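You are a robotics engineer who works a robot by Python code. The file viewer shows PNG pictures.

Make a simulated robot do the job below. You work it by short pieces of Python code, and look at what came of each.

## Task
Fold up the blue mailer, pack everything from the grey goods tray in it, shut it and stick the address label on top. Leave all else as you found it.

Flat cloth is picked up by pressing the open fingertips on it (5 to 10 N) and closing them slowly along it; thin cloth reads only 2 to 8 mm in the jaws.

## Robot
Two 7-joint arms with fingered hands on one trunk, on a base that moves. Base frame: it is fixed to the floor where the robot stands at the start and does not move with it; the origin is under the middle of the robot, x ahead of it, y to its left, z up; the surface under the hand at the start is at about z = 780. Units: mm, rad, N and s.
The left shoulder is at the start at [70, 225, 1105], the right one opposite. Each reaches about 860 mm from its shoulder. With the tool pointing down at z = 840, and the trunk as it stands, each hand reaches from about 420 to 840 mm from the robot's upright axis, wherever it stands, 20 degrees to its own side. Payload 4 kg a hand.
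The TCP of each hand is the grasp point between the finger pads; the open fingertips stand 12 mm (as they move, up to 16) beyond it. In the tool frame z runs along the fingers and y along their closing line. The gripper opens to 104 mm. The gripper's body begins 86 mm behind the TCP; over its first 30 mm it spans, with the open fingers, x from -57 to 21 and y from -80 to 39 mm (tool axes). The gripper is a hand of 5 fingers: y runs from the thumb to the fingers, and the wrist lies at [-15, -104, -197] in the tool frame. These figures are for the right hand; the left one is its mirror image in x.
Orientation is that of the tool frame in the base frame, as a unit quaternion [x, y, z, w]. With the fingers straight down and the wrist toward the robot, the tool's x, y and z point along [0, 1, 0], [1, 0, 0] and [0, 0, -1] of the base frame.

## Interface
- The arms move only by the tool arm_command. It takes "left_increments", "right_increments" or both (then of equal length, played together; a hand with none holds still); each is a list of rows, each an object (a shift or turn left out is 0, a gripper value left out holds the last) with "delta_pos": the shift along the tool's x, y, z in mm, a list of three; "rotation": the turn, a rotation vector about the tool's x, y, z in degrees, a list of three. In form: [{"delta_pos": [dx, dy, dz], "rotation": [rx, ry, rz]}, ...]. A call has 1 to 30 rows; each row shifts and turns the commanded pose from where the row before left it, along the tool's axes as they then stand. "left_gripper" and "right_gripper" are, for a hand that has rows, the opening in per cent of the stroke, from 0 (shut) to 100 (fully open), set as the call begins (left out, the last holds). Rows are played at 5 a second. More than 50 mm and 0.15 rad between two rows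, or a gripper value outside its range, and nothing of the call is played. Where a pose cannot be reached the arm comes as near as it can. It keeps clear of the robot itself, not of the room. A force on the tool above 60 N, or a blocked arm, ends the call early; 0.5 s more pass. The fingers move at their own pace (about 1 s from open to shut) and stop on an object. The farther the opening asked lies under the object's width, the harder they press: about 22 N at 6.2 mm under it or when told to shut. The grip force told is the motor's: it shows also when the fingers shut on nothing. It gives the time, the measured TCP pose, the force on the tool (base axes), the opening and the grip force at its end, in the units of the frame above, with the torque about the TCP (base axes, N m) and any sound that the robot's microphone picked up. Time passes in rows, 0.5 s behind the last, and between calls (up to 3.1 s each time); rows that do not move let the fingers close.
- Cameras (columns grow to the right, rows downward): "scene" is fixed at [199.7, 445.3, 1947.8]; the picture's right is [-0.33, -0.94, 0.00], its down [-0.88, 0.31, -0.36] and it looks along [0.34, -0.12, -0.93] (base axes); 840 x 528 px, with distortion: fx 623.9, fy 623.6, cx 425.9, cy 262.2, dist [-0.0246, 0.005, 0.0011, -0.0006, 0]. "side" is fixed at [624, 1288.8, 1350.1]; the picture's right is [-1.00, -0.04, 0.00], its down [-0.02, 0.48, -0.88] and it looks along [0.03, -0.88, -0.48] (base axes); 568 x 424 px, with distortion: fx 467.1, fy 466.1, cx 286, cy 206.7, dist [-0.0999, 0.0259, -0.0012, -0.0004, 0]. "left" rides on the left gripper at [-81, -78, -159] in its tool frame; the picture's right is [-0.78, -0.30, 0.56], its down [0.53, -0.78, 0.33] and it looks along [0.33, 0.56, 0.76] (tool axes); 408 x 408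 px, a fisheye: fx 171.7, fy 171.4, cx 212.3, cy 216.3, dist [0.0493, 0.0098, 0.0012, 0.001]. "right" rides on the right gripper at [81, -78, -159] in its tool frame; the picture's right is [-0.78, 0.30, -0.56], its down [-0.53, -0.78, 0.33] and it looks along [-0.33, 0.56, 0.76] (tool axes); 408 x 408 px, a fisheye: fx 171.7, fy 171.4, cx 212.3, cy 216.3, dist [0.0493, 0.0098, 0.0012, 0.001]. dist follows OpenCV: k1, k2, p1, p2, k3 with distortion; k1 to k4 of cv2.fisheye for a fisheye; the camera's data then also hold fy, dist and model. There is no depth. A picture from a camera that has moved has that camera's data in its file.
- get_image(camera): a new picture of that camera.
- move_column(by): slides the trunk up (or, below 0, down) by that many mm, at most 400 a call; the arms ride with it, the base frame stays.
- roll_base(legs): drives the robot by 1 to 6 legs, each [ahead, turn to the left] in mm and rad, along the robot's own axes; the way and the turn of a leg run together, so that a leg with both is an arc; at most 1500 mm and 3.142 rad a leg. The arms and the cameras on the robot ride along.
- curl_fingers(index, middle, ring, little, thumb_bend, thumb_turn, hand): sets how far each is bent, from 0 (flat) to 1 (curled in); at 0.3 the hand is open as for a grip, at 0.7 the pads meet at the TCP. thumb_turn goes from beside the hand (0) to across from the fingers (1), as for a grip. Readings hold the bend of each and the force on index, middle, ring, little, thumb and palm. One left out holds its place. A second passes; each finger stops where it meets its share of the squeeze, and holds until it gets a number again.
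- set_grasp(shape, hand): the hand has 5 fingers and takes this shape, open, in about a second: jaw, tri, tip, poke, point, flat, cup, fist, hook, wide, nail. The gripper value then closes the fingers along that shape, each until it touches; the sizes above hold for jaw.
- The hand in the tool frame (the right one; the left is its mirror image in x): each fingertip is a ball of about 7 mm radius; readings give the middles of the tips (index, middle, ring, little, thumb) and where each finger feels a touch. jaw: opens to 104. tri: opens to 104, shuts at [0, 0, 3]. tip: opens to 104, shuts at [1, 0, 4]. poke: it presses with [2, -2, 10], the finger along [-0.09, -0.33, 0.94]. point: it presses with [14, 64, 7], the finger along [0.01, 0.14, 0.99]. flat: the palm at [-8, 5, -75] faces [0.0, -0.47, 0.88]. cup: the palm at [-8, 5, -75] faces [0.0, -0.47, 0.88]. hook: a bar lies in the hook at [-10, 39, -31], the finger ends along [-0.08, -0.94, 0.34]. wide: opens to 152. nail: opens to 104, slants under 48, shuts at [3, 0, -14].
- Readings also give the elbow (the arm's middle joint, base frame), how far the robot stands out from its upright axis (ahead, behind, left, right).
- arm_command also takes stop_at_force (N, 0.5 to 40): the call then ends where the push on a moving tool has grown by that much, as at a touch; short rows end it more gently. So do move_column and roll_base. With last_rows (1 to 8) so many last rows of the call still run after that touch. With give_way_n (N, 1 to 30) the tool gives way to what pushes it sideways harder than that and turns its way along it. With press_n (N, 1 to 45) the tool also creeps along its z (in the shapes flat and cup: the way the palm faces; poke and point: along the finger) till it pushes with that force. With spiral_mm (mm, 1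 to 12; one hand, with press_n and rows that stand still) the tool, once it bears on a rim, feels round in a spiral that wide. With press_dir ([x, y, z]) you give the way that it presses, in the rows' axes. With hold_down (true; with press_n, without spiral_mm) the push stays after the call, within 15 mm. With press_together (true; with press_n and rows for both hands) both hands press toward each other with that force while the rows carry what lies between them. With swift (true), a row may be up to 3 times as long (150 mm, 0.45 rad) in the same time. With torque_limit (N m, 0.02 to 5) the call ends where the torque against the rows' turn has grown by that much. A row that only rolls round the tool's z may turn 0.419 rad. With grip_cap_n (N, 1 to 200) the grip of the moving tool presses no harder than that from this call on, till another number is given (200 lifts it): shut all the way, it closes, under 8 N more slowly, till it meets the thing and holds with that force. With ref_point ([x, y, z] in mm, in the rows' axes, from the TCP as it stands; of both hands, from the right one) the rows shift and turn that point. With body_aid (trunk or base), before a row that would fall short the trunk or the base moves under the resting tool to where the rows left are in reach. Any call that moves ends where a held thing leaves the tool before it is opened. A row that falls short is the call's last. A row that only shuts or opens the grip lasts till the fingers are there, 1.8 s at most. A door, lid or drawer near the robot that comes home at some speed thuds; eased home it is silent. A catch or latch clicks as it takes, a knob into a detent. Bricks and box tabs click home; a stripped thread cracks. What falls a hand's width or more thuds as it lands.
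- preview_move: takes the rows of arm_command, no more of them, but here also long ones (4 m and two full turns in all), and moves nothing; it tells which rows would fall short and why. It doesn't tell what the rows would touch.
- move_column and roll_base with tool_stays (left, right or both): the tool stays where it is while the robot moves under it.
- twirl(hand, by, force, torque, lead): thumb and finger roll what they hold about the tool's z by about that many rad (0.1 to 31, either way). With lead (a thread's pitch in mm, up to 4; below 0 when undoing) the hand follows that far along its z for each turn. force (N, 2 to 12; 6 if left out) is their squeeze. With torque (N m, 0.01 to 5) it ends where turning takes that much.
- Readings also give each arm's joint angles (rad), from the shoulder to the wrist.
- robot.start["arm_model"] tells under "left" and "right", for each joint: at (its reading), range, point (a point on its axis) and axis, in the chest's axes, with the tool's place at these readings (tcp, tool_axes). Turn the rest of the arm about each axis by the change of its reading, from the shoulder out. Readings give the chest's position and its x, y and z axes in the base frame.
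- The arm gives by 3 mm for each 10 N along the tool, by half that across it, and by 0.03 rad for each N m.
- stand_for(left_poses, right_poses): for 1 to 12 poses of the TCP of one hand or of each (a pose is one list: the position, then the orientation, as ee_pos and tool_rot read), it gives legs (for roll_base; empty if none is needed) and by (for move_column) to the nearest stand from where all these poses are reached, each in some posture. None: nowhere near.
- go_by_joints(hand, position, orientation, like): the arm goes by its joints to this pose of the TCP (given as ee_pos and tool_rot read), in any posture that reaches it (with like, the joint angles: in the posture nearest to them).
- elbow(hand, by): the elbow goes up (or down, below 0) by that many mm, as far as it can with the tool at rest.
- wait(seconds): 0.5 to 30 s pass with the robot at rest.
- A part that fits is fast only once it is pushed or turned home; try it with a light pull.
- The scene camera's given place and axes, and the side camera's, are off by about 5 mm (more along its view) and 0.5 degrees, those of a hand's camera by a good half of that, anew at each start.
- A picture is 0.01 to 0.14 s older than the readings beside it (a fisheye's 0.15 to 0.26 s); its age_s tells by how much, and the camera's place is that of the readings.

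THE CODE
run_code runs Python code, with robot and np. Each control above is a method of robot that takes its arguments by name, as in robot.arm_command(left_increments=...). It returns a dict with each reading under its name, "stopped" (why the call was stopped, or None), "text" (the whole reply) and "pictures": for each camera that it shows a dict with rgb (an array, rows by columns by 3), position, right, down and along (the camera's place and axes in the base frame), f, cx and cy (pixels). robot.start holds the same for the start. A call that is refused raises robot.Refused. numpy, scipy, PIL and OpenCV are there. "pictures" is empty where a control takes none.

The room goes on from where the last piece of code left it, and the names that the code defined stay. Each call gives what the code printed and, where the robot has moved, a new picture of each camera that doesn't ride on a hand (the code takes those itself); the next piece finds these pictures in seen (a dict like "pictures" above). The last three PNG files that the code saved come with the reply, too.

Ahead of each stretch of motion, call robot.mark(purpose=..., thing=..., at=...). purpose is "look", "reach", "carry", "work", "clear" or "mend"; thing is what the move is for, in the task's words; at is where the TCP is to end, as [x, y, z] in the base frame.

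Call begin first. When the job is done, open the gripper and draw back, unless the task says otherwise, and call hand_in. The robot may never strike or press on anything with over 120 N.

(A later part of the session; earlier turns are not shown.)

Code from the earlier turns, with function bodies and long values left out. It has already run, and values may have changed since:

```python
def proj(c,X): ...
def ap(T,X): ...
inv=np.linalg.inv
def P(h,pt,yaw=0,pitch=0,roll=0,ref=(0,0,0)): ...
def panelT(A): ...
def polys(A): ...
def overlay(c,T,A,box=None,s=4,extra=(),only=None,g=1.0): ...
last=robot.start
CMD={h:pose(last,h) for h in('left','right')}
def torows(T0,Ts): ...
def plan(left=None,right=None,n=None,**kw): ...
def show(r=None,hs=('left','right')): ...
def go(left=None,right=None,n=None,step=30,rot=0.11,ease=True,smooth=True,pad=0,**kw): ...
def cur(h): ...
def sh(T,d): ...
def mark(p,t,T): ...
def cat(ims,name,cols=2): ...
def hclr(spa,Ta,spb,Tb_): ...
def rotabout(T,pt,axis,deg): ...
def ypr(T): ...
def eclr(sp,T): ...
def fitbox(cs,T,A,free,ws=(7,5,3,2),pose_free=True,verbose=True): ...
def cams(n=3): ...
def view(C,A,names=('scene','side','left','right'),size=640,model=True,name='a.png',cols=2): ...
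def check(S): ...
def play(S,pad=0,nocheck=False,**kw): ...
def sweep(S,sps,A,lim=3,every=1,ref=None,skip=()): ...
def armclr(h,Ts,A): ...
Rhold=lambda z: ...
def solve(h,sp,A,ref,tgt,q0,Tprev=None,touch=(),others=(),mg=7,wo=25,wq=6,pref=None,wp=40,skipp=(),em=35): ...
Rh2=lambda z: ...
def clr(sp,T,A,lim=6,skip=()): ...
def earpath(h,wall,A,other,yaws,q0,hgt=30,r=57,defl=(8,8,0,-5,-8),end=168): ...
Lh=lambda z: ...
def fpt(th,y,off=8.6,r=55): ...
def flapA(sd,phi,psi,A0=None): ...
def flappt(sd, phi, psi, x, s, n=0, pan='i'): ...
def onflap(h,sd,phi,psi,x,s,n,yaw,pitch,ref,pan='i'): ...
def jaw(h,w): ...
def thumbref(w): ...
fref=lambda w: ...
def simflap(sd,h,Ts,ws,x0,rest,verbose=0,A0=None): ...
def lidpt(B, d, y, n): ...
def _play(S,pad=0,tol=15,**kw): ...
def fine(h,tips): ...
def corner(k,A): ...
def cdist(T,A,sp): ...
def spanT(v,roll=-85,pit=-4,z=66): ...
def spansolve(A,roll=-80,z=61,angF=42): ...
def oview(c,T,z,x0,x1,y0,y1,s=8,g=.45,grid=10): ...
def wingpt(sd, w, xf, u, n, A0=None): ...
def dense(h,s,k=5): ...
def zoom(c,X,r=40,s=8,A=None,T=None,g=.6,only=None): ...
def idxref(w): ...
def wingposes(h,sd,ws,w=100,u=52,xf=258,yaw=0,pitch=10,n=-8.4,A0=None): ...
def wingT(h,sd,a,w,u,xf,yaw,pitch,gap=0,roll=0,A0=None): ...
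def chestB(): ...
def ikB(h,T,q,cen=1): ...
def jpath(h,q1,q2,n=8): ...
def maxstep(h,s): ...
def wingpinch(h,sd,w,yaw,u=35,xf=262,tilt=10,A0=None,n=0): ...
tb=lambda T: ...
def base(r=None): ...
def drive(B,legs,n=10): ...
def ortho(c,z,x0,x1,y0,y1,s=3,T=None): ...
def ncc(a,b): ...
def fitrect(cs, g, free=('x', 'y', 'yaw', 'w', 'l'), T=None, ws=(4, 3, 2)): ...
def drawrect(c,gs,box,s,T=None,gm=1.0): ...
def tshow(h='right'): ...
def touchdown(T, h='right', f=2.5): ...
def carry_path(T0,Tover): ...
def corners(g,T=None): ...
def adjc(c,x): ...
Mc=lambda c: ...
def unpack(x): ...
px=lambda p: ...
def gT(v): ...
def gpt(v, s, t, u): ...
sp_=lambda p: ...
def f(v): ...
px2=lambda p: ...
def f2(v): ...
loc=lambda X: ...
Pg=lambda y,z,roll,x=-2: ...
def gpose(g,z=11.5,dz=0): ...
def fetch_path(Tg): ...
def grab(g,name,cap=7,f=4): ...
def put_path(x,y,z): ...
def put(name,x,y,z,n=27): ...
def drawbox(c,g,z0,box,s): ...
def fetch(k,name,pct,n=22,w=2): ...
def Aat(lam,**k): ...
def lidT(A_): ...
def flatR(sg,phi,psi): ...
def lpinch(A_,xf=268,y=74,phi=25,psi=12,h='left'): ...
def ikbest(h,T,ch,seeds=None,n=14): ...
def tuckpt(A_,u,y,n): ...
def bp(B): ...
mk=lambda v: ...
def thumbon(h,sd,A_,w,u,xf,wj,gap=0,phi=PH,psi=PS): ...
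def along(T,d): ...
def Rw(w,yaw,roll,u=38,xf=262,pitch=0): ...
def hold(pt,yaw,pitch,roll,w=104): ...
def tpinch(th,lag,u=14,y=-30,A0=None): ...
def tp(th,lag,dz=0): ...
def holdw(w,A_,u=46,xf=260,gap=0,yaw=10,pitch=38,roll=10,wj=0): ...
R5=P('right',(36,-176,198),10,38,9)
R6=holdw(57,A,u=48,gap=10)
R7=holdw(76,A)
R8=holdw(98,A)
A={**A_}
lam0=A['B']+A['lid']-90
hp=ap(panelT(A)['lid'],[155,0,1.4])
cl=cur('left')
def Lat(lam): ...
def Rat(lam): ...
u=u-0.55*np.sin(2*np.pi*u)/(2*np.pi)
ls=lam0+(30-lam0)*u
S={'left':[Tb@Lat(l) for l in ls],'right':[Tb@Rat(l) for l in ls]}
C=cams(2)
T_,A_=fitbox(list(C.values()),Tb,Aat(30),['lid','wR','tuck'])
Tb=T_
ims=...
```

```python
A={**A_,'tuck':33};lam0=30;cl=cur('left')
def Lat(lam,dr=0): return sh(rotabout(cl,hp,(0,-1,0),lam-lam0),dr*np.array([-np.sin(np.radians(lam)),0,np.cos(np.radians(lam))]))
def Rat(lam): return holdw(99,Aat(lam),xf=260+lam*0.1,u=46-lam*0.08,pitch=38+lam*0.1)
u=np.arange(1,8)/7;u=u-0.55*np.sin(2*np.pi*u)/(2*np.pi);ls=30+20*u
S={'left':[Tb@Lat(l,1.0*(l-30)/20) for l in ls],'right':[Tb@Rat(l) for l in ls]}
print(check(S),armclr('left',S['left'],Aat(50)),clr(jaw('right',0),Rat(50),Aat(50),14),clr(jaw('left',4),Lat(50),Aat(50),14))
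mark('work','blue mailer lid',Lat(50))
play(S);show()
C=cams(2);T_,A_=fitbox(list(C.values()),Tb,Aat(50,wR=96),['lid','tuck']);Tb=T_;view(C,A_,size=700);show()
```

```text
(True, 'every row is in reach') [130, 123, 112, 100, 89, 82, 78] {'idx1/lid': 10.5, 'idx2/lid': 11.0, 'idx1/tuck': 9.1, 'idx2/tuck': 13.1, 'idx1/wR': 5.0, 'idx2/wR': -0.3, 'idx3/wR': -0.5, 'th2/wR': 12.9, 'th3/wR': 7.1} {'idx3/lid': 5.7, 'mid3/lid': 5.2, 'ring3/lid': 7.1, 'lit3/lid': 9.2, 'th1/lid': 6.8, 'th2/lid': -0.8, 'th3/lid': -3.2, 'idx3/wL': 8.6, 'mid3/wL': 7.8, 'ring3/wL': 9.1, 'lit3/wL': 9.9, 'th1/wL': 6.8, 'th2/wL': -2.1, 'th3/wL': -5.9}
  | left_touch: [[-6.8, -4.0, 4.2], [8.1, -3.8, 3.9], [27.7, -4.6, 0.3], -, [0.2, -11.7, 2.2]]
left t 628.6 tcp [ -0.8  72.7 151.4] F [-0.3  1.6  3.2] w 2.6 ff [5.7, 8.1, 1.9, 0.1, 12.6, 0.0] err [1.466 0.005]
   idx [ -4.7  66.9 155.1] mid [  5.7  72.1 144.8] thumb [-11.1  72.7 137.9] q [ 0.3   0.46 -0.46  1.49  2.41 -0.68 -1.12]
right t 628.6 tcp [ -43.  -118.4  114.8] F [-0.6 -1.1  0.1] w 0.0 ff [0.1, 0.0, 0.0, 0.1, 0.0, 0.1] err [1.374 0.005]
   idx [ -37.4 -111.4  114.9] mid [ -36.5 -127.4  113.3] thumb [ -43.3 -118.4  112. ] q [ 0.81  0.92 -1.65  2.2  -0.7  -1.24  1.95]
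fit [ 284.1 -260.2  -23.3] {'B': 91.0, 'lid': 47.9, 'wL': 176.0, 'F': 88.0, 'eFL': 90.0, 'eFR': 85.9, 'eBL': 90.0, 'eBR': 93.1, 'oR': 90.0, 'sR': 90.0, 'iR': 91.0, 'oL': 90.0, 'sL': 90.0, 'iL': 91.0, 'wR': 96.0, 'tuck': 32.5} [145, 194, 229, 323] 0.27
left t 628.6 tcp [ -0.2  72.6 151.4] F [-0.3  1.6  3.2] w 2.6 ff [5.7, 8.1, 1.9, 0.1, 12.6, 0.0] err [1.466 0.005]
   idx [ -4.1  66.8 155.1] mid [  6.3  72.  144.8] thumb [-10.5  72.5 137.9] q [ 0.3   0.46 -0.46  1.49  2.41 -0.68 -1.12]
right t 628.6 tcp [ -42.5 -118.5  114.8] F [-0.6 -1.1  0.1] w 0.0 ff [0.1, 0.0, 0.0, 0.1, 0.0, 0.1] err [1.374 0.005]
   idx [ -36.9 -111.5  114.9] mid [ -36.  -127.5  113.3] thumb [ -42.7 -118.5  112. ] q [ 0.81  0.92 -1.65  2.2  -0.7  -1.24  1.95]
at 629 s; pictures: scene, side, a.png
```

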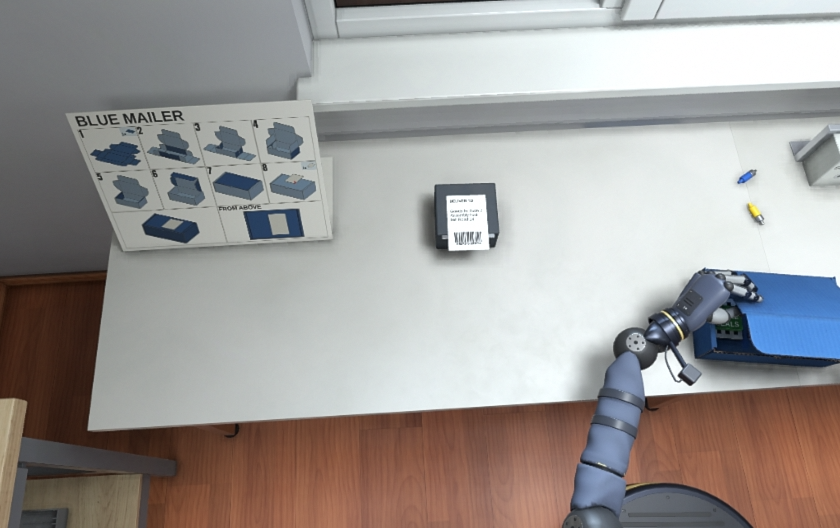

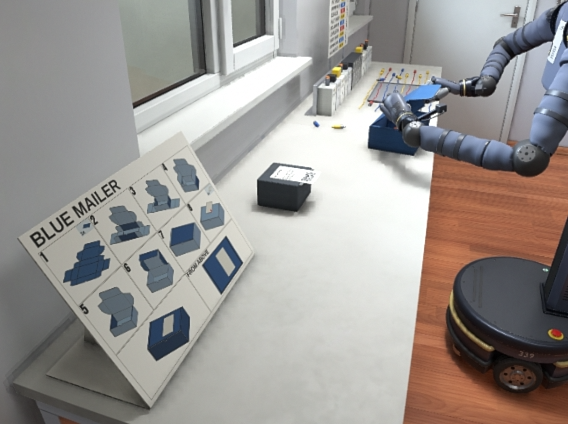

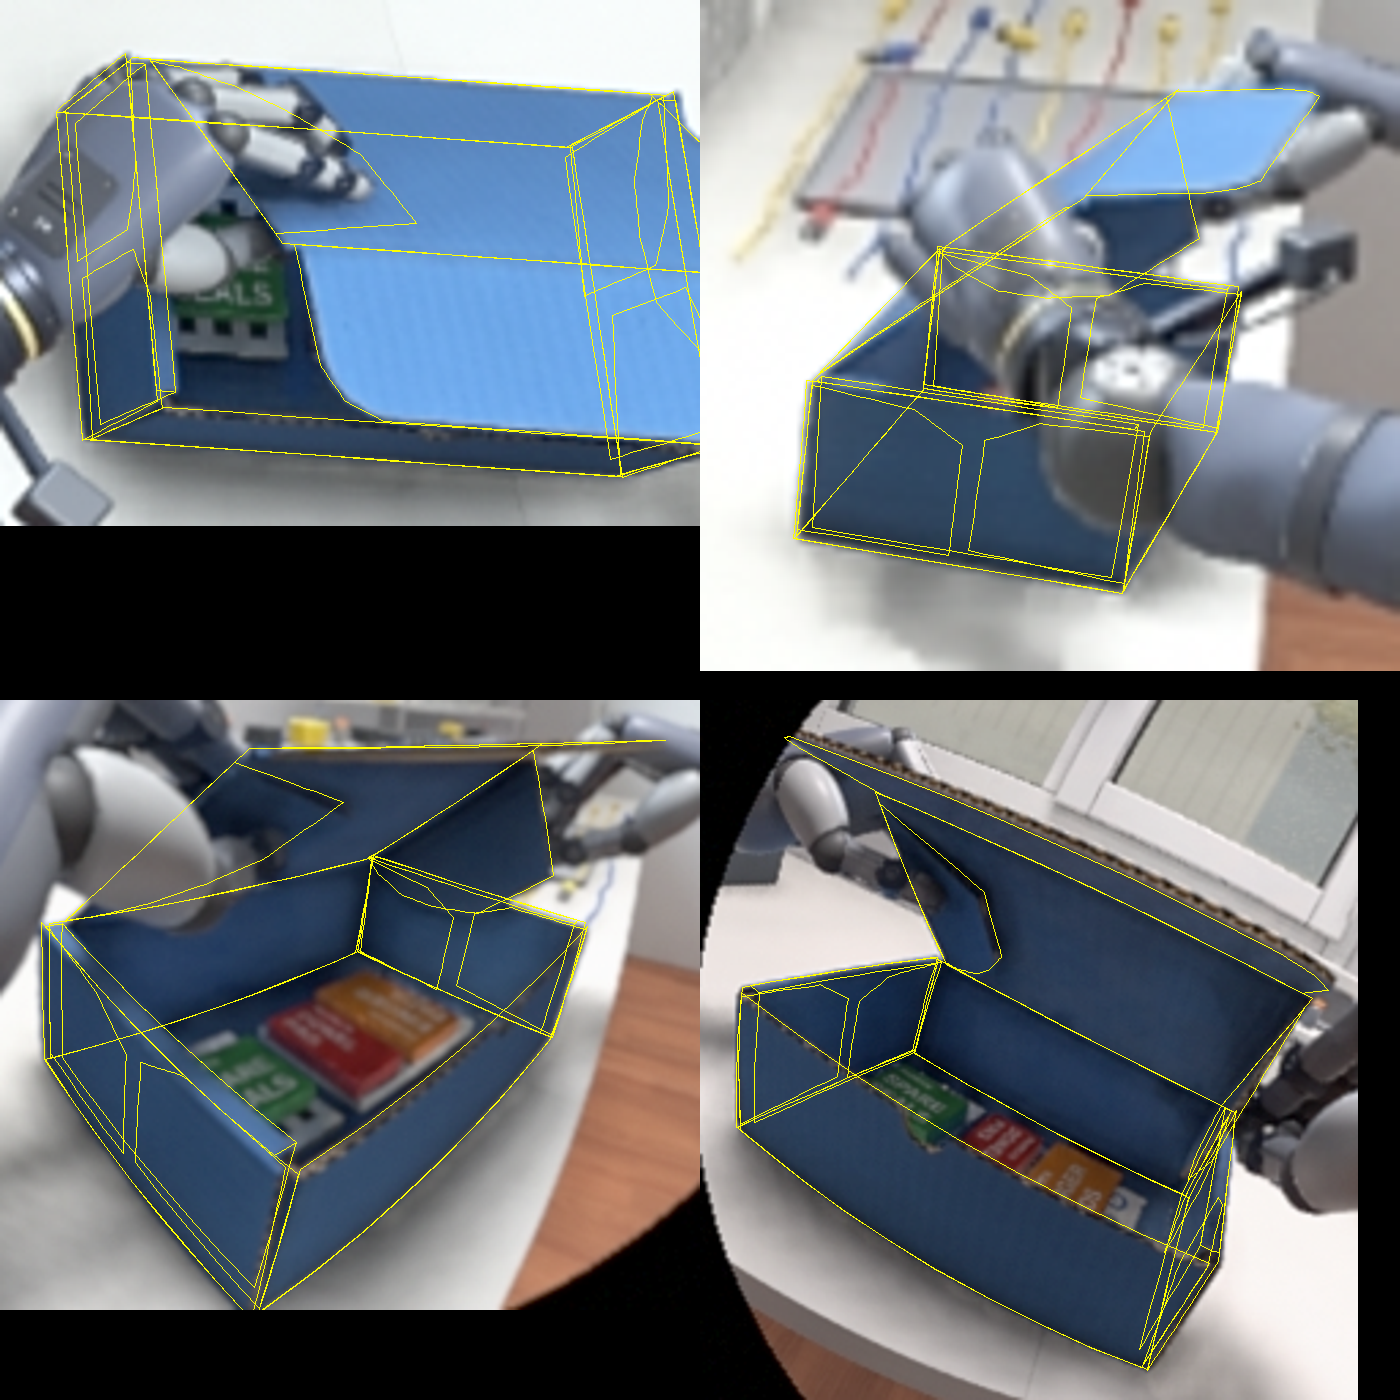

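```python
A={**A_,'wR':92};lam=A['B']+A['lid']-90;spR=jaw('right',0);spL=jaw('left',4)
def tpush(lam,th,u,pitch,y=40,yaw=5,gap=0):
    A_=Aat(lam,tuck=th);Tt=panelT(A_)['tuck'];nrm=-Tt[:3,2]
    T=P('right',tuckpt(A_,u,y,-8.4),yaw,pitch,0,ref=fref(0))
    m=[i for i,k in enumerate(spR[0]) if k[-1] in '23'];X=ap(T,spR[1][m]);d=((X-tuckpt(A_,0,0,0))@nrm-spR[2][m]-1.4).min()
    return sh(T,nrm*(gap-d))
c0=cur('right')
Q1=P('right',(-52,-140,140),10,42,8);Q2=P('right',(-66,-136,205),8,38,4);Q3=P('right',(-74,-70,222),6,35,0);Q4=tpush(lam,33,40,33,y=25,gap=16)
arc=[tpush(lam,th,u,p) for th,u,p in((33,40,33),(50,41,33),(70,43,36),(90,44,42),(111,44,48))]
S=plan(right=[Q1,Q2,Q3,Q4]);print(len(S['right']),check(S))
sweep({'right':S['right']},{'right':spR},A,lim=9)
for T,th in zip(arc,(33,50,70,90,111)):
    print(th,T[:3,3].round(),clr(spR,T,{**A,'tuck':th},6),hclr(spR,T,spL,cur('left')))
cl=cur('left');lam0=lam
for l in (55,60,63,66,68):
    A_=Aat(l,tuck=111,wR=90);T=tpush(l,111,44-(l-49)*.3,48)
    print(l,T[:3,3].round(),polys(A_)['tuck'][3].round(),clr(spR,T,A_,12),hclr(spR,T,spL,Lat(l)),{k:v for k,v in clr(spL,Lat(l),A_,15).items() if 'lid' not in k and 'wL' not in k},eclr(spL,Lat(l)))
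print(robot.preview_move(right_increments=torows(CMD['right'],[Tb@T for T in [Q2,Q4]+arc+[tpush(66,111,39,48)]]),left_increments=torows(CMD['left'],[CMD['left']]*7+[Tb@Lat(66)]))['text'][:300])
```

```text
11 (True, 'every row is in reach')
0 ('right', [-45.0, -129.0, 122.0], {'idx2/wR': 5.7, 'idx3/wR': 4.4}, (107, 'th3'))
33 [-82.  42. 201.] {'th3/tuck': -0.0} (75, 'idx3', 'idx3')
50 [-88.  42. 185.] {'idx3/tuck': 5.6, 'mid3/tuck': 5.1, 'th3/tuck': -0.0} (71, 'idx3', 'th2')
70 [-87.  42. 164.] {'idx3/tuck': 1.4, 'mid3/tuck': 0.3, 'ring3/tuck': 3.2, 'th3/tuck': -0.0} (64, 'idx3', 'th2')
90 [-81.  42. 149.] {'idx3/tuck': 1.4, 'mid3/tuck': -0.0, 'ring3/tuck': 2.0, 'th3/tuck': 3.7} (56, 'idx3', 'th3')
111 [-68.  42. 137.] {'idx3/tuck': 1.7, 'mid2/tuck': 4.9, 'mid3/tuck': 0.0, 'ring2/tuck': 5.9, 'ring3/tuck': 1.0} (45, 'idx3', 'th3')
55 [-74.  42. 124.] [-64. -85.  95.] {'idx2/tuck': 9.4, 'idx3/tuck': 1.7, 'mid2/tuck': 2.8, 'mid3/tuck': 0.0, 'ring2/tuck': 3.6, 'ring3/tuck': 0.6, 'lit3/tuck': 10.7, 'th3/tuck': 9.1} (44, 'idx3', 'th3') {'th1/tuck': 13.2, 'th2/tuck': 12.7} (60, 'wrist')
60 [-77.  42. 113.] [-65. -85.  83.] {'mid2/lid': 10.2, 'ring2/lid': 10.0, 'idx2/tuck': 7.9, 'idx3/tuck': 1.7, 'mid2/tuck': 1.1, 'mid3/tuck': 0.0, 'ring2/tuck': 1.8, 'ring3/tuck': 0.3, 'lit3/tuck': 9.7, 'th3/tuck': 10.3} (44, 'idx3', 'th3') {'th1/tuck': 13.2, 'th2/tuck': 12.7} (44, 'wrist')
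63 [-79.  42. 106.] [-65. -85.  75.] {'th3/F': 10.9, 'mid2/lid': 8.3, 'ring2/lid': 8.1, 'ring3/lid': 11.8, 'idx2/tuck': 7.0, 'idx3/tuck': 1.7, 'mid2/tuck': 0.1, 'mid3/tuck': 0.0, 'ring2/tuck': 0.6, 'ring3/tuck': 0.1, 'lit3/tuck': 9.0, 'th3/tuck': 10.9} (43, 'idx3', 'th3') {'th1/tuck': 13.2, 'th2/tuck': 12.7} (34, 'wrist')
66 [-81.  42.  99.] [-65. -85.  68.] {'th3/F': 4.7, 'mid1/lid': 11.6, 'mid2/lid': 7.2, 'ring1/lid': 11.9, 'ring2/lid': 7.0, 'ring3/lid': 10.9, 'idx2/tuck': 7.0, 'idx3/tuck': 2.7, 'mid1/tuck': 11.6, 'mid2/tuck': 0.0, 'mid3/tuck': 0.5, 'ring1/tuck': 11.9, 'ring2/tuck': 0.5, 'ring3/tuck': 0.9, 'lit3/tuck': 9.4} (44, 'idx3', 'th3') {'th1/tuck': 13.2, 'th2/tuck': 12.7} (25, 'wrist')
68 [-82.  42.  95.] [-64. -85.  63.] {'idx3/F': 11.0, 'mid3/F': 11.3, 'th3/F': 1.2, 'mid1/lid': 11.1, 'mid2/lid': 6.5, 'mid3/lid': 11.7, 'ring1/lid': 11.3, 'ring2/lid': 6.3, 'ring3/lid': 10.4, 'idx2/tuck': 7.1, 'idx3/tuck': 3.4, 'mid1/tuck': 11.1, 'mid2/tuck': 0.0, 'mid3/tuck': 0.5, 'ring1/tuck': 11.3, 'ring2/tuck': 0.4, 'ring3/tuck': 0.9, 'lit3/tuck': 9.6} (44, 'idx3', 'th3') {'th1/tuck': 13.2, 'th2/tuck': 12.7} (19, 'wrist')
every row is in reach
left fingertips at the last pose, as now bent (base frame): [[290.0, -189.0, 907.0], [304.0, -189.0, 901.0], [323.0, -187.0, 895.0], [338.0, -176.0, 892.0], [291.0, -183.0, 888.0]]
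right fingertips at the last pose, as now bent (base frame): [[234.0, -185.0, 879.0], [227.0, -20
at 629 s; pictures: scene, side
```

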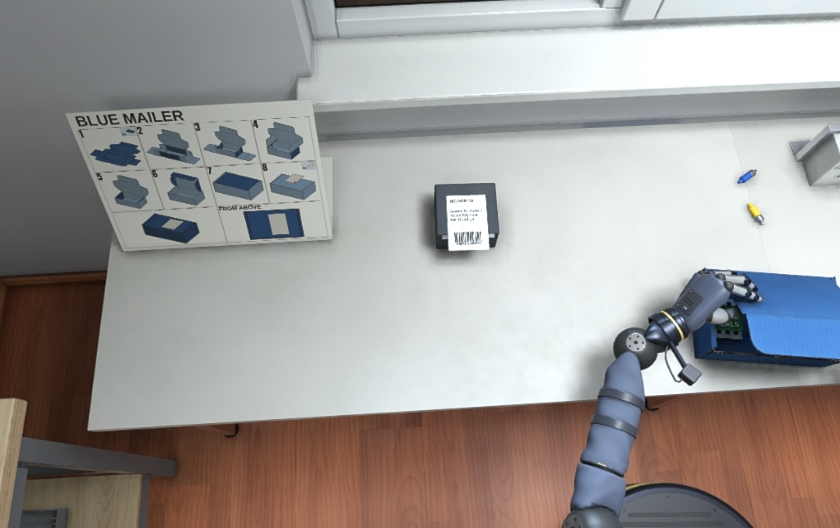

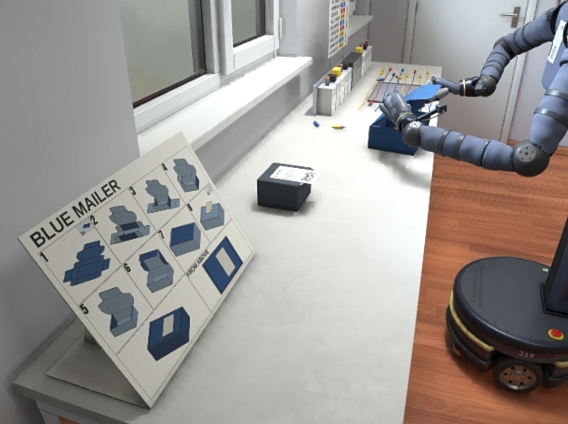

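```python
mark('reach','blue mailer tuck flap',Q4)
go(right=[Q1,Q2,Q3,Q4],n=10)
arc=[tpush(lam,th,u,p) for th,u,p in((33,40,33),(50,41,34),(70,43,39),(90,44,46),(111,43,53))]
mark('work','blue mailer tuck flap',arc[-1])
go(right=arc,n=10);show()
C=cams(2);T_,A_=fitbox(list(C.values()),Tb,{**A,'tuck':108},['lid','tuck']);Tb=T_;view(C,A_,size=700);show()
```

```text
| left_touch: [[-6.6, -4.0, 4.4], [8.5, -3.9, 2.9], [27.3, -3.8, -0.4], -, [0.8, -12.1, 2.9]]
  | left_touch: [[-6.4, -5.7, 4.2], [8.3, -4.6, 3.9], [27.6, -5.1, 0.6], -, [0.6, -14.0, 2.4]]
left t 634.1 tcp [  1.1  72.7 149.7] F [4.6 0.5 0.1] w 0.9 ff [3.8, 7.7, 1.6, 0.0, 13.8, 0.1] err [2.595 0.009]
   idx [ -3.3  67.6 152.3] mid [  6.4  73.1 143.2] thumb [ -9.1  72.1 133.7] q [ 0.3   0.45 -0.46  1.48  2.4  -0.69 -1.12]
right t 634.1 tcp [-70.5  41.7 140.3] F [-3.2  0.7  4.9] w 0.0 ff [0.1, 0.1, 0.0, 0.0, 0.0, 0.0] err [3.871 0.005]
   idx [-64.3  48.3 141.1] mid [-64.6  31.8 141.6] thumb [-70.6  40.5 138. ] q [ 0.85  0.27 -1.77  1.96 -0.78 -1.77  1.63]
fit [ 287.8 -264.5  -22.8] {'B': 91.0, 'lid': 51.3, 'wL': 176.0, 'F': 88.0, 'eFL': 90.0, 'eFR': 85.9, 'eBL': 90.0, 'eBR': 93.1, 'oR': 90.0, 'sR': 90.0, 'iR': 91.0, 'oL': 90.0, 'sL': 90.0, 'iL': 91.0, 'wR': 92.0, 'tuck': 99.2} [142, 172, 162, 206] 0.26
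left t 634.1 tcp [ -3.3  75.3 149.7] F [4.6 0.5 0.1] w 0.9 ff [3.8, 7.7, 1.6, 0.0, 13.8, 0.1] err [2.595 0.009]
   idx [ -7.7  70.2 152.3] mid [  2.   75.6 143.2] thumb [-13.5  74.7 133.7] q [ 0.3   0.45 -0.46  1.48  2.4  -0.69 -1.12]
right t 634.1 tcp [-75.2  44.9 140.3] F [-3.2  0.7  4.9] w 0.0 ff [0.1, 0.1, 0.0, 0.0, 0.0, 0.0] err [3.871 0.005]
   idx [-68.9  51.6 141.1] mid [-69.4  35.  141.6] thumb [-75.3  43.8 138. ] q [ 0.85  0.27 -1.77  1.96 -0.78 -1.77  1.63]
at 634 s; pictures: scene, side, a.png
```

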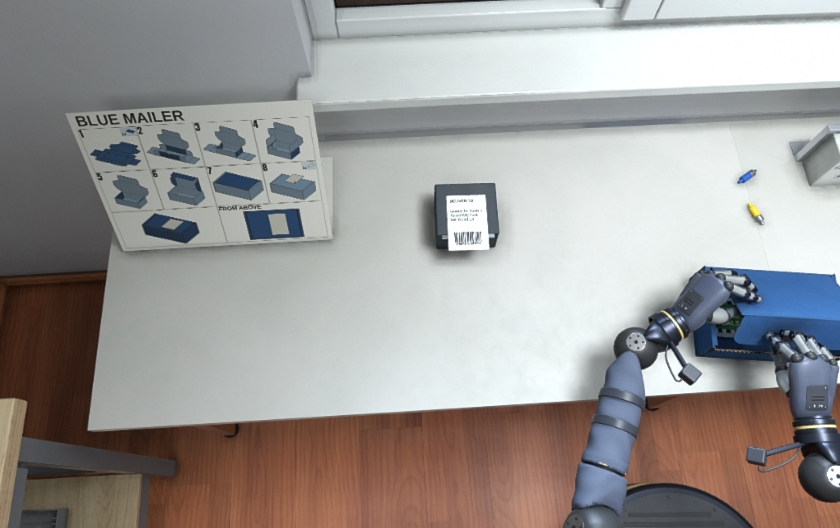

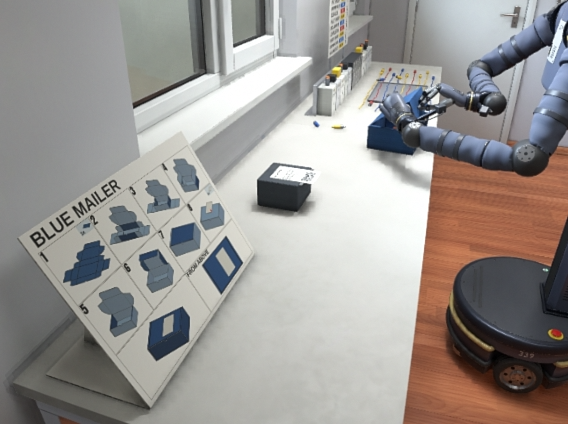

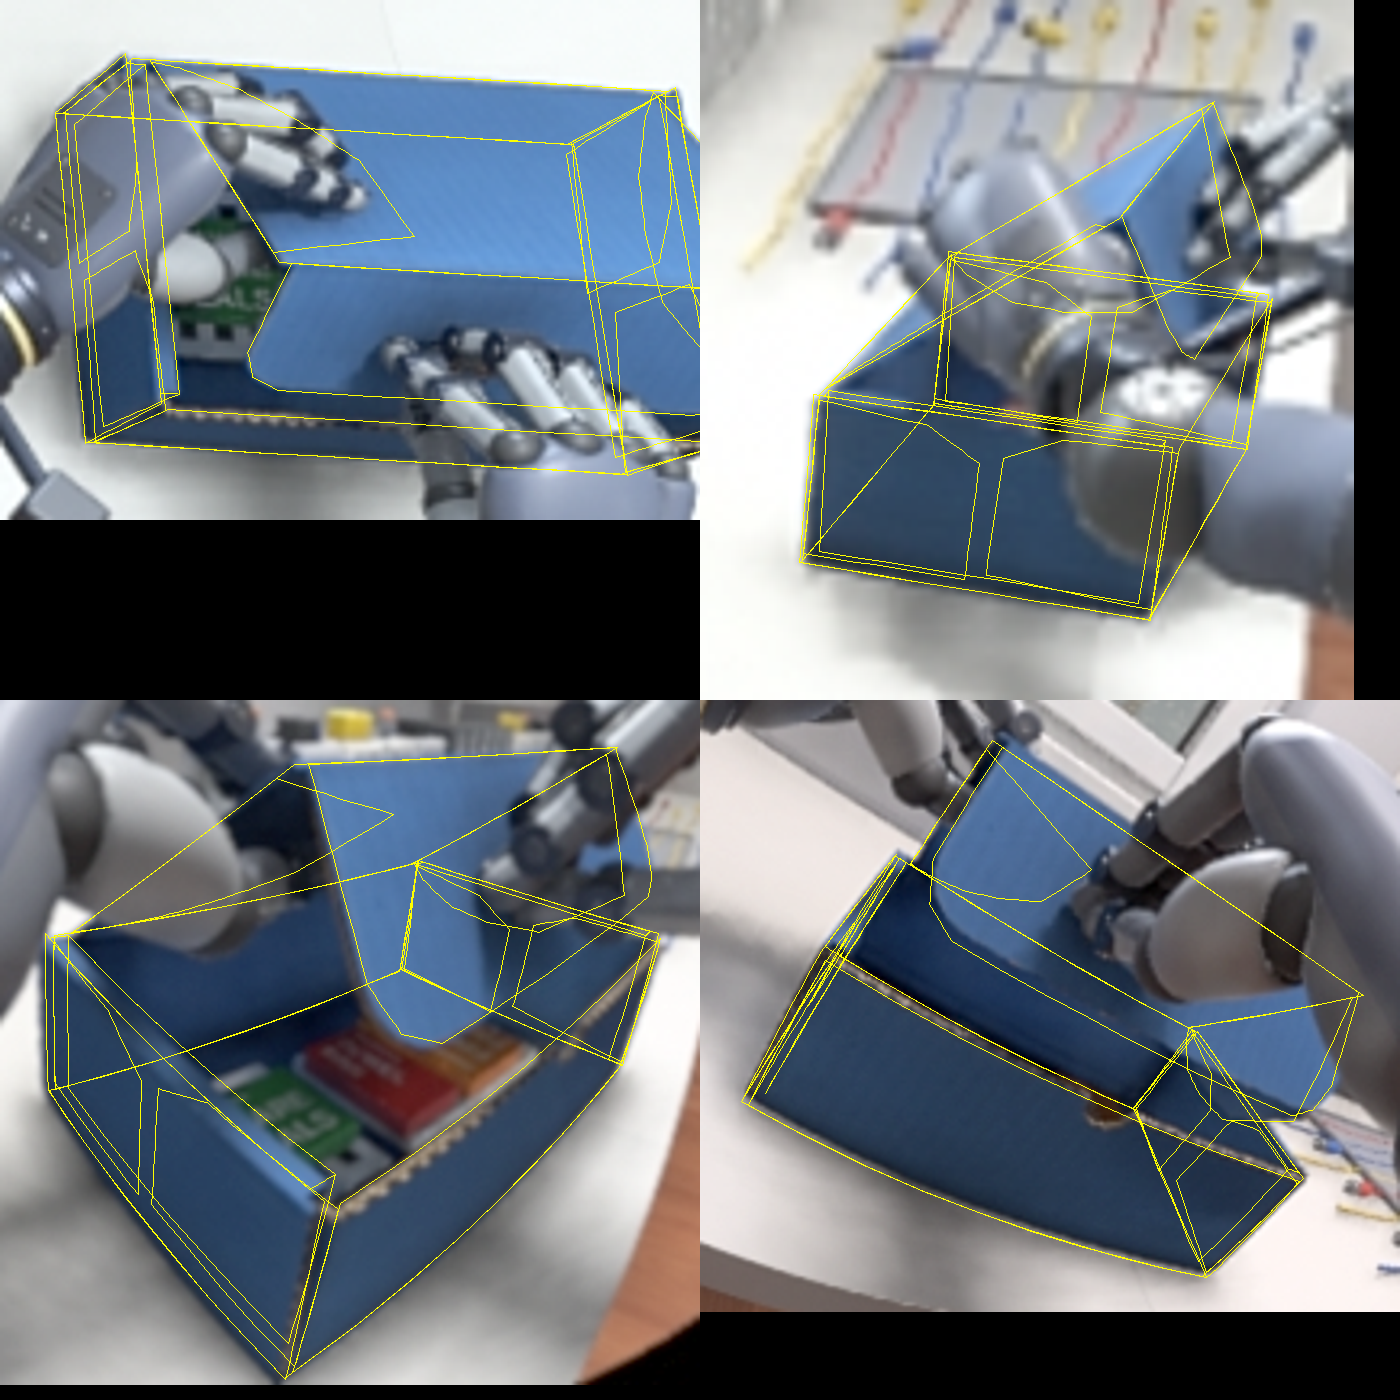

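```python
A={**A_};lam0=A['B']+A['lid']-90;cl=cur('left');cr_=cur('right')
Tt=panelT(A)['tuck'];loc=ap(inv(Tt),ap(inv(Tb),last['right_fingertips']));print('tips in tuck frame u,y,n',(loc-[305,0,1.4]).round(1))
def Rrel(lam,th,du=0,pitch=None,out=0):
    # carry the commanded fingertip point along with the tuck
    T1=panelT(Aat(lam,tuck=th))['tuck'];p=ap(inv(Tt),ap(cr_,fref(0)))+[du,0,-out]
    y,p0,r0=ypr(cr_);return P('right',ap(T1,p),y,p0 if pitch is None else pitch,r0,ref=fref(0))
print(Rrel(lam0,A['tuck'])[:3,3],cr_[:3,3])
st=[(53,103,55),(55,108,57),(57,111,58)]
S=plan(left=[Lat(l) for l,t,p in st],right=[Rrel(l,t,0,p) for l,t,p in st],n=6);print(check(S),[Rrel(l,t,0,p)[:3,3].round() for l,t,p in st])
mark('work','blue mailer lid and tuck flap',Rrel(57,111,0,58))
play(S);show()
C=cams(2);T_,A_=fitbox(list(C.values()),Tb,Aat(57,tuck=110),['lid','tuck']);Tb=T_;view(C,A_,size=700);show()
print('tip',polys(A_)['tuck'][3].round(1))
```

```text
tips in tuck frame u,y,n [[ 984.5  139.2  168.8]
 [ 993.1  132.2  156.5]
 [1004.2  125.7  144. ]
 [1021.8  120.7  137.7]
 [ 989.7  130.3  167. ]]
[-72.53005414  45.16025001 137.44880598] [-72.54513044  45.10185876 137.44880598]
(True, 'every row is in reach') [array([-71.,  45., 134.]), array([-70.,  45., 127.]), array([-70.,  45., 122.])]
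  | left_touch: [[-5.8, -4.1, 3.5], [11.5, -4.1, 2.7], [28.0, -4.8, -0.3], -, [0.4, -12.9, 3.3]]
left t 635.7 tcp [ -9.2  75.7 146.2] F [2.6 1.5 0.4] w 0.8 ff [4.6, 7.9, 1.7, 0.1, 13.4, 0.0] err [2.49  0.004]
   idx [-14.2  71.  148.8] mid [  0.5  76.6 139. ] thumb [-19.   75.  131.2] q [ 0.27  0.41 -0.41  1.46  2.42 -0.76 -1.23]
right t 635.7 tcp [-72.8  48.2 123.5] F [-5.1  0.7  3.2] w 0.0 ff [0.1, 0.1, 0.0, 0.0, 0.0, 0.0] err [4.637 0.009]
   idx [-66.7  54.8 124.9] mid [-67.2  38.2 125.2] thumb [-72.8  47.1 121.2] q [ 0.78  0.27 -1.77  1.86 -0.93 -1.72  1.68]
fit [ 287.6 -263.3  -22. ] {'B': 91.0, 'lid': 54.1, 'wL': 176.0, 'F': 88.0, 'eFL': 90.0, 'eFR': 85.9, 'eBL': 90.0, 'eBR': 93.1, 'oR': 90.0, 'sR': 90.0, 'iR': 91.0, 'oL': 90.0, 'sL': 90.0, 'iL': 91.0, 'wR': 92.0, 'tuck': 110.5} [161, 164, 165, 165] 0.29
left t 635.7 tcp [ -7.6  74.7 146.2] F [2.6 1.5 0.4] w 0.8 ff [4.6, 7.9, 1.7, 0.1, 13.4, 0.0] err [2.49  0.004]
   idx [-12.7  70.1 148.8] mid [  2.1  75.5 139. ] thumb [-17.4  74.2 131.2] q [ 0.27  0.41 -0.41  1.46  2.42 -0.76 -1.23]
right t 635.7 tcp [-71.6  48.1 123.5] F [-5.1  0.8  3.2] w 0.0 ff [0.1, 0.1, 0.0, 0.0, 0.0, 0.0] err [4.637 0.009]
   idx [-65.3  54.6 124.9] mid [-66.1  38.  125.2] thumb [-71.5  47.  121.2] q [ 0.78  0.27 -1.77  1.86 -0.93 -1.72  1.68]
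tip [-64.8 -85.   95. ]
at 636 s; pictures: scene, side, a.png
```

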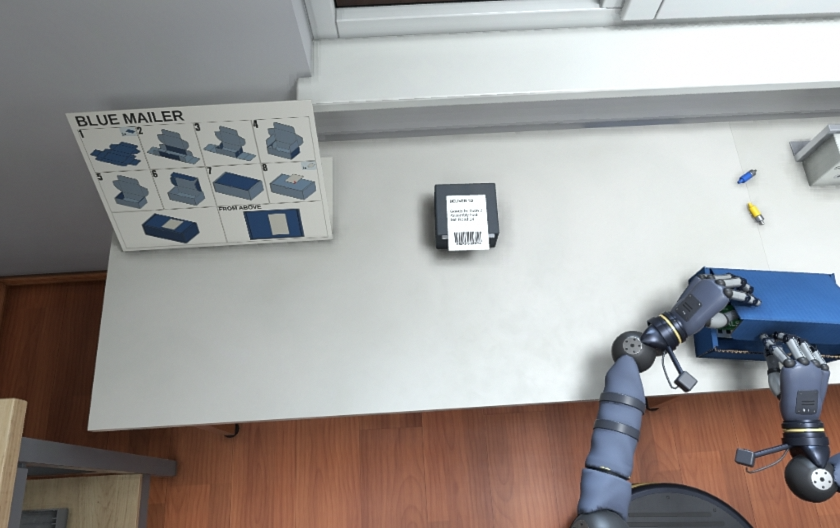

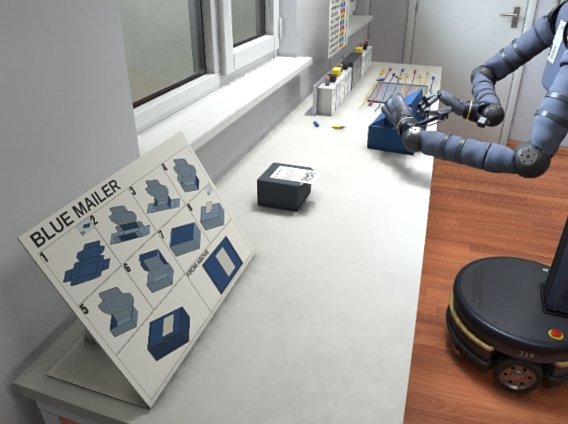

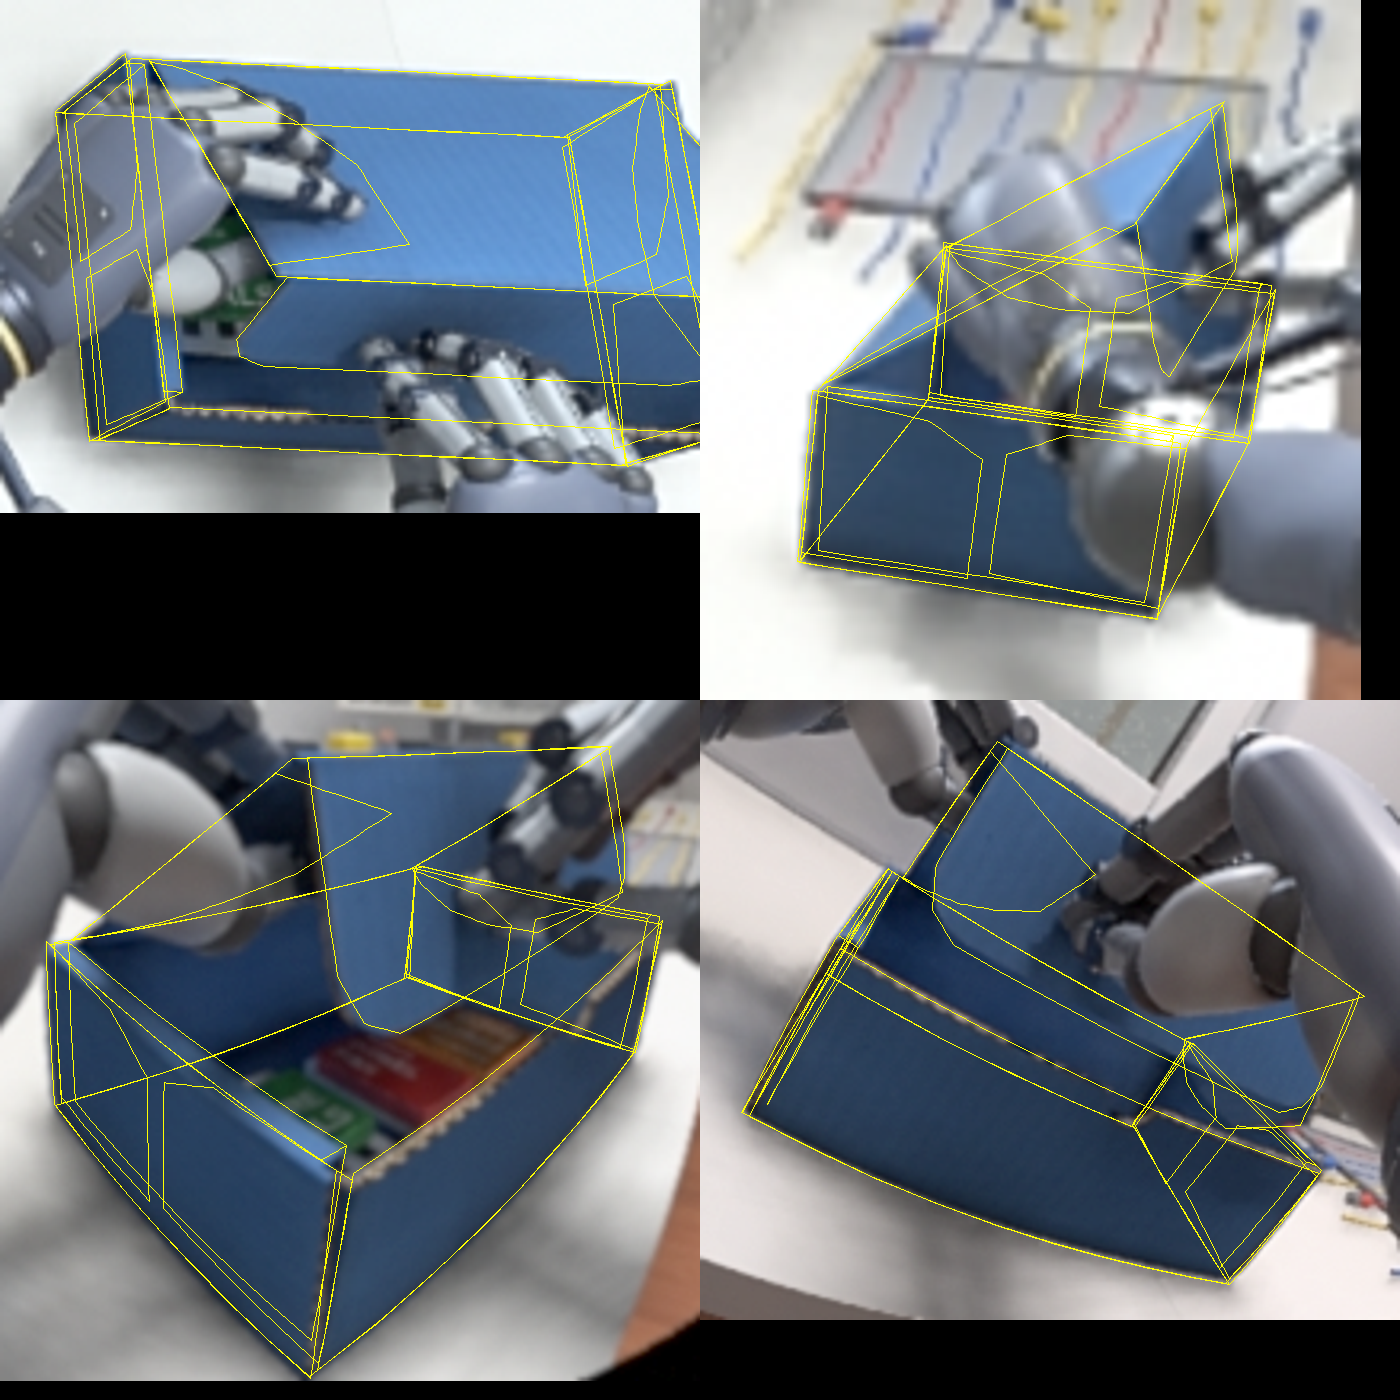

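```python
A={**A_};lam0=A['B']+A['lid']-90;cl=cur('left');cr_=cur('right');Tt=panelT(A)['tuck']
st=[(58,110,58),(61,109.5,58),(64,108.5,58),(67,107,58)]
S=plan(left=[Lat(l) for l,t,p in st],right=[Rrel(l,t,0,p) for l,t,p in st],n=7);print(check(S))
A6=Aat(67,tuck=107,wR=90)
print(clr(spR,Rrel(67,107,0,58),A6,12),{k:v for k,v in clr(spL,Lat(67),A6,20).items() if 'lid' not in k and 'wL' not in k},eclr(spL,Lat(67)),armclr('left',S['left'],A6),armclr('right',S['right'],A6))
mark('work','blue mailer lid and tuck flap',Lat(67))
play(S);show()
C=cams(2);T_,A_=fitbox(list(C.values()),Tb,A6,['lid','tuck']);Tb=T_;view(C,A_,size=700);show()
print('tip',polys(A_)['tuck'][3].round(1))
```

```text
(True, 'every row is in reach')
{'idx3/F': 11.7, 'th3/F': -3.0, 'mid2/lid': 10.8, 'ring2/lid': 11.2, 'idx2/tuck': 4.7, 'idx3/tuck': -3.6, 'mid2/tuck': -1.2, 'mid3/tuck': -4.7, 'ring2/tuck': 0.1, 'ring3/tuck': -3.5, 'lit3/tuck': 7.4, 'th3/tuck': 3.6} {'th1/tuck': 15.4, 'th2/tuck': 13.9} (27, 'wrist') [61, 57, 51, 44, 38, 34, 32] [153, 153, 154, 154, 154, 155, 155]
  | left_touch: [[-6.3, -5.2, 4.5], [13.4, -3.9, 4.3], [28.3, -4.2, 1.5], -, [0.8, -12.2, 1.4]]
left t 637.4 tcp [-20.5  73.  127.5] F [2.1 1.  1.8] w 1.0 ff [5.0, 8.9, 1.5, 0.0, 12.4, 0.0] err [3.387 0.006]
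   idx [-26.   68.5 129. ] mid [ -7.9  74.  121.4] thumb [-26.8  73.5 110.8] q [ 0.24  0.32 -0.33  1.34  2.46 -0.96 -1.52]
right t 637.4 tcp [-79.1  45.4  95. ] F [-3.4  1.1  1.6] w 0.0 ff [0.1, 0.1, 0.0, 0.0, 0.1, 0.0] err [2.693 0.006]
   idx [-73.4  51.8  95.5] mid [-73.7  35.3  96.7] thumb [-79.1  44.3  92.7] q [ 0.72  0.26 -1.79  1.78 -0.98 -1.72  1.74]
fit [ 287.5 -262.8  -21.9] {'B': 91.0, 'lid': 66.2, 'wL': 176.0, 'F': 88.0, 'eFL': 90.0, 'eFR': 85.9, 'eBL': 90.0, 'eBR': 93.1, 'oR': 90.0, 'sR': 90.0, 'iR': 91.0, 'oL': 90.0, 'sL': 90.0, 'iL': 91.0, 'wR': 90.0, 'tuck': 102.4} [176, 171, 137, 151] 0.28
left t 637.4 tcp [-20.1  72.7 127.5] F [2.1 1.  1.8] w 1.0 ff [5.0, 8.9, 1.5, 0.0, 12.4, 0.0] err [3.387 0.006]
   idx [-25.6  68.1 129. ] mid [ -7.4  73.6 121.4] thumb [-26.3  73.2 110.8] q [ 0.24  0.32 -0.33  1.34  2.46 -0.96 -1.52]
right t 637.4 tcp [-78.7  45.2  95. ] F [-3.4  1.1  1.6] w 0.0 ff [0.1, 0.1, 0.0, 0.0, 0.1, 0.0] err [2.693 0.006]
   idx [-73.   51.5  95.5] mid [-73.3  35.1  96.7] thumb [-78.7  44.1  92.7] q [ 0.72  0.26 -1.79  1.78 -0.98 -1.72  1.74]
tip [-75.1 -85.   66.2]
at 637 s; pictures: scene, side, a.png
```

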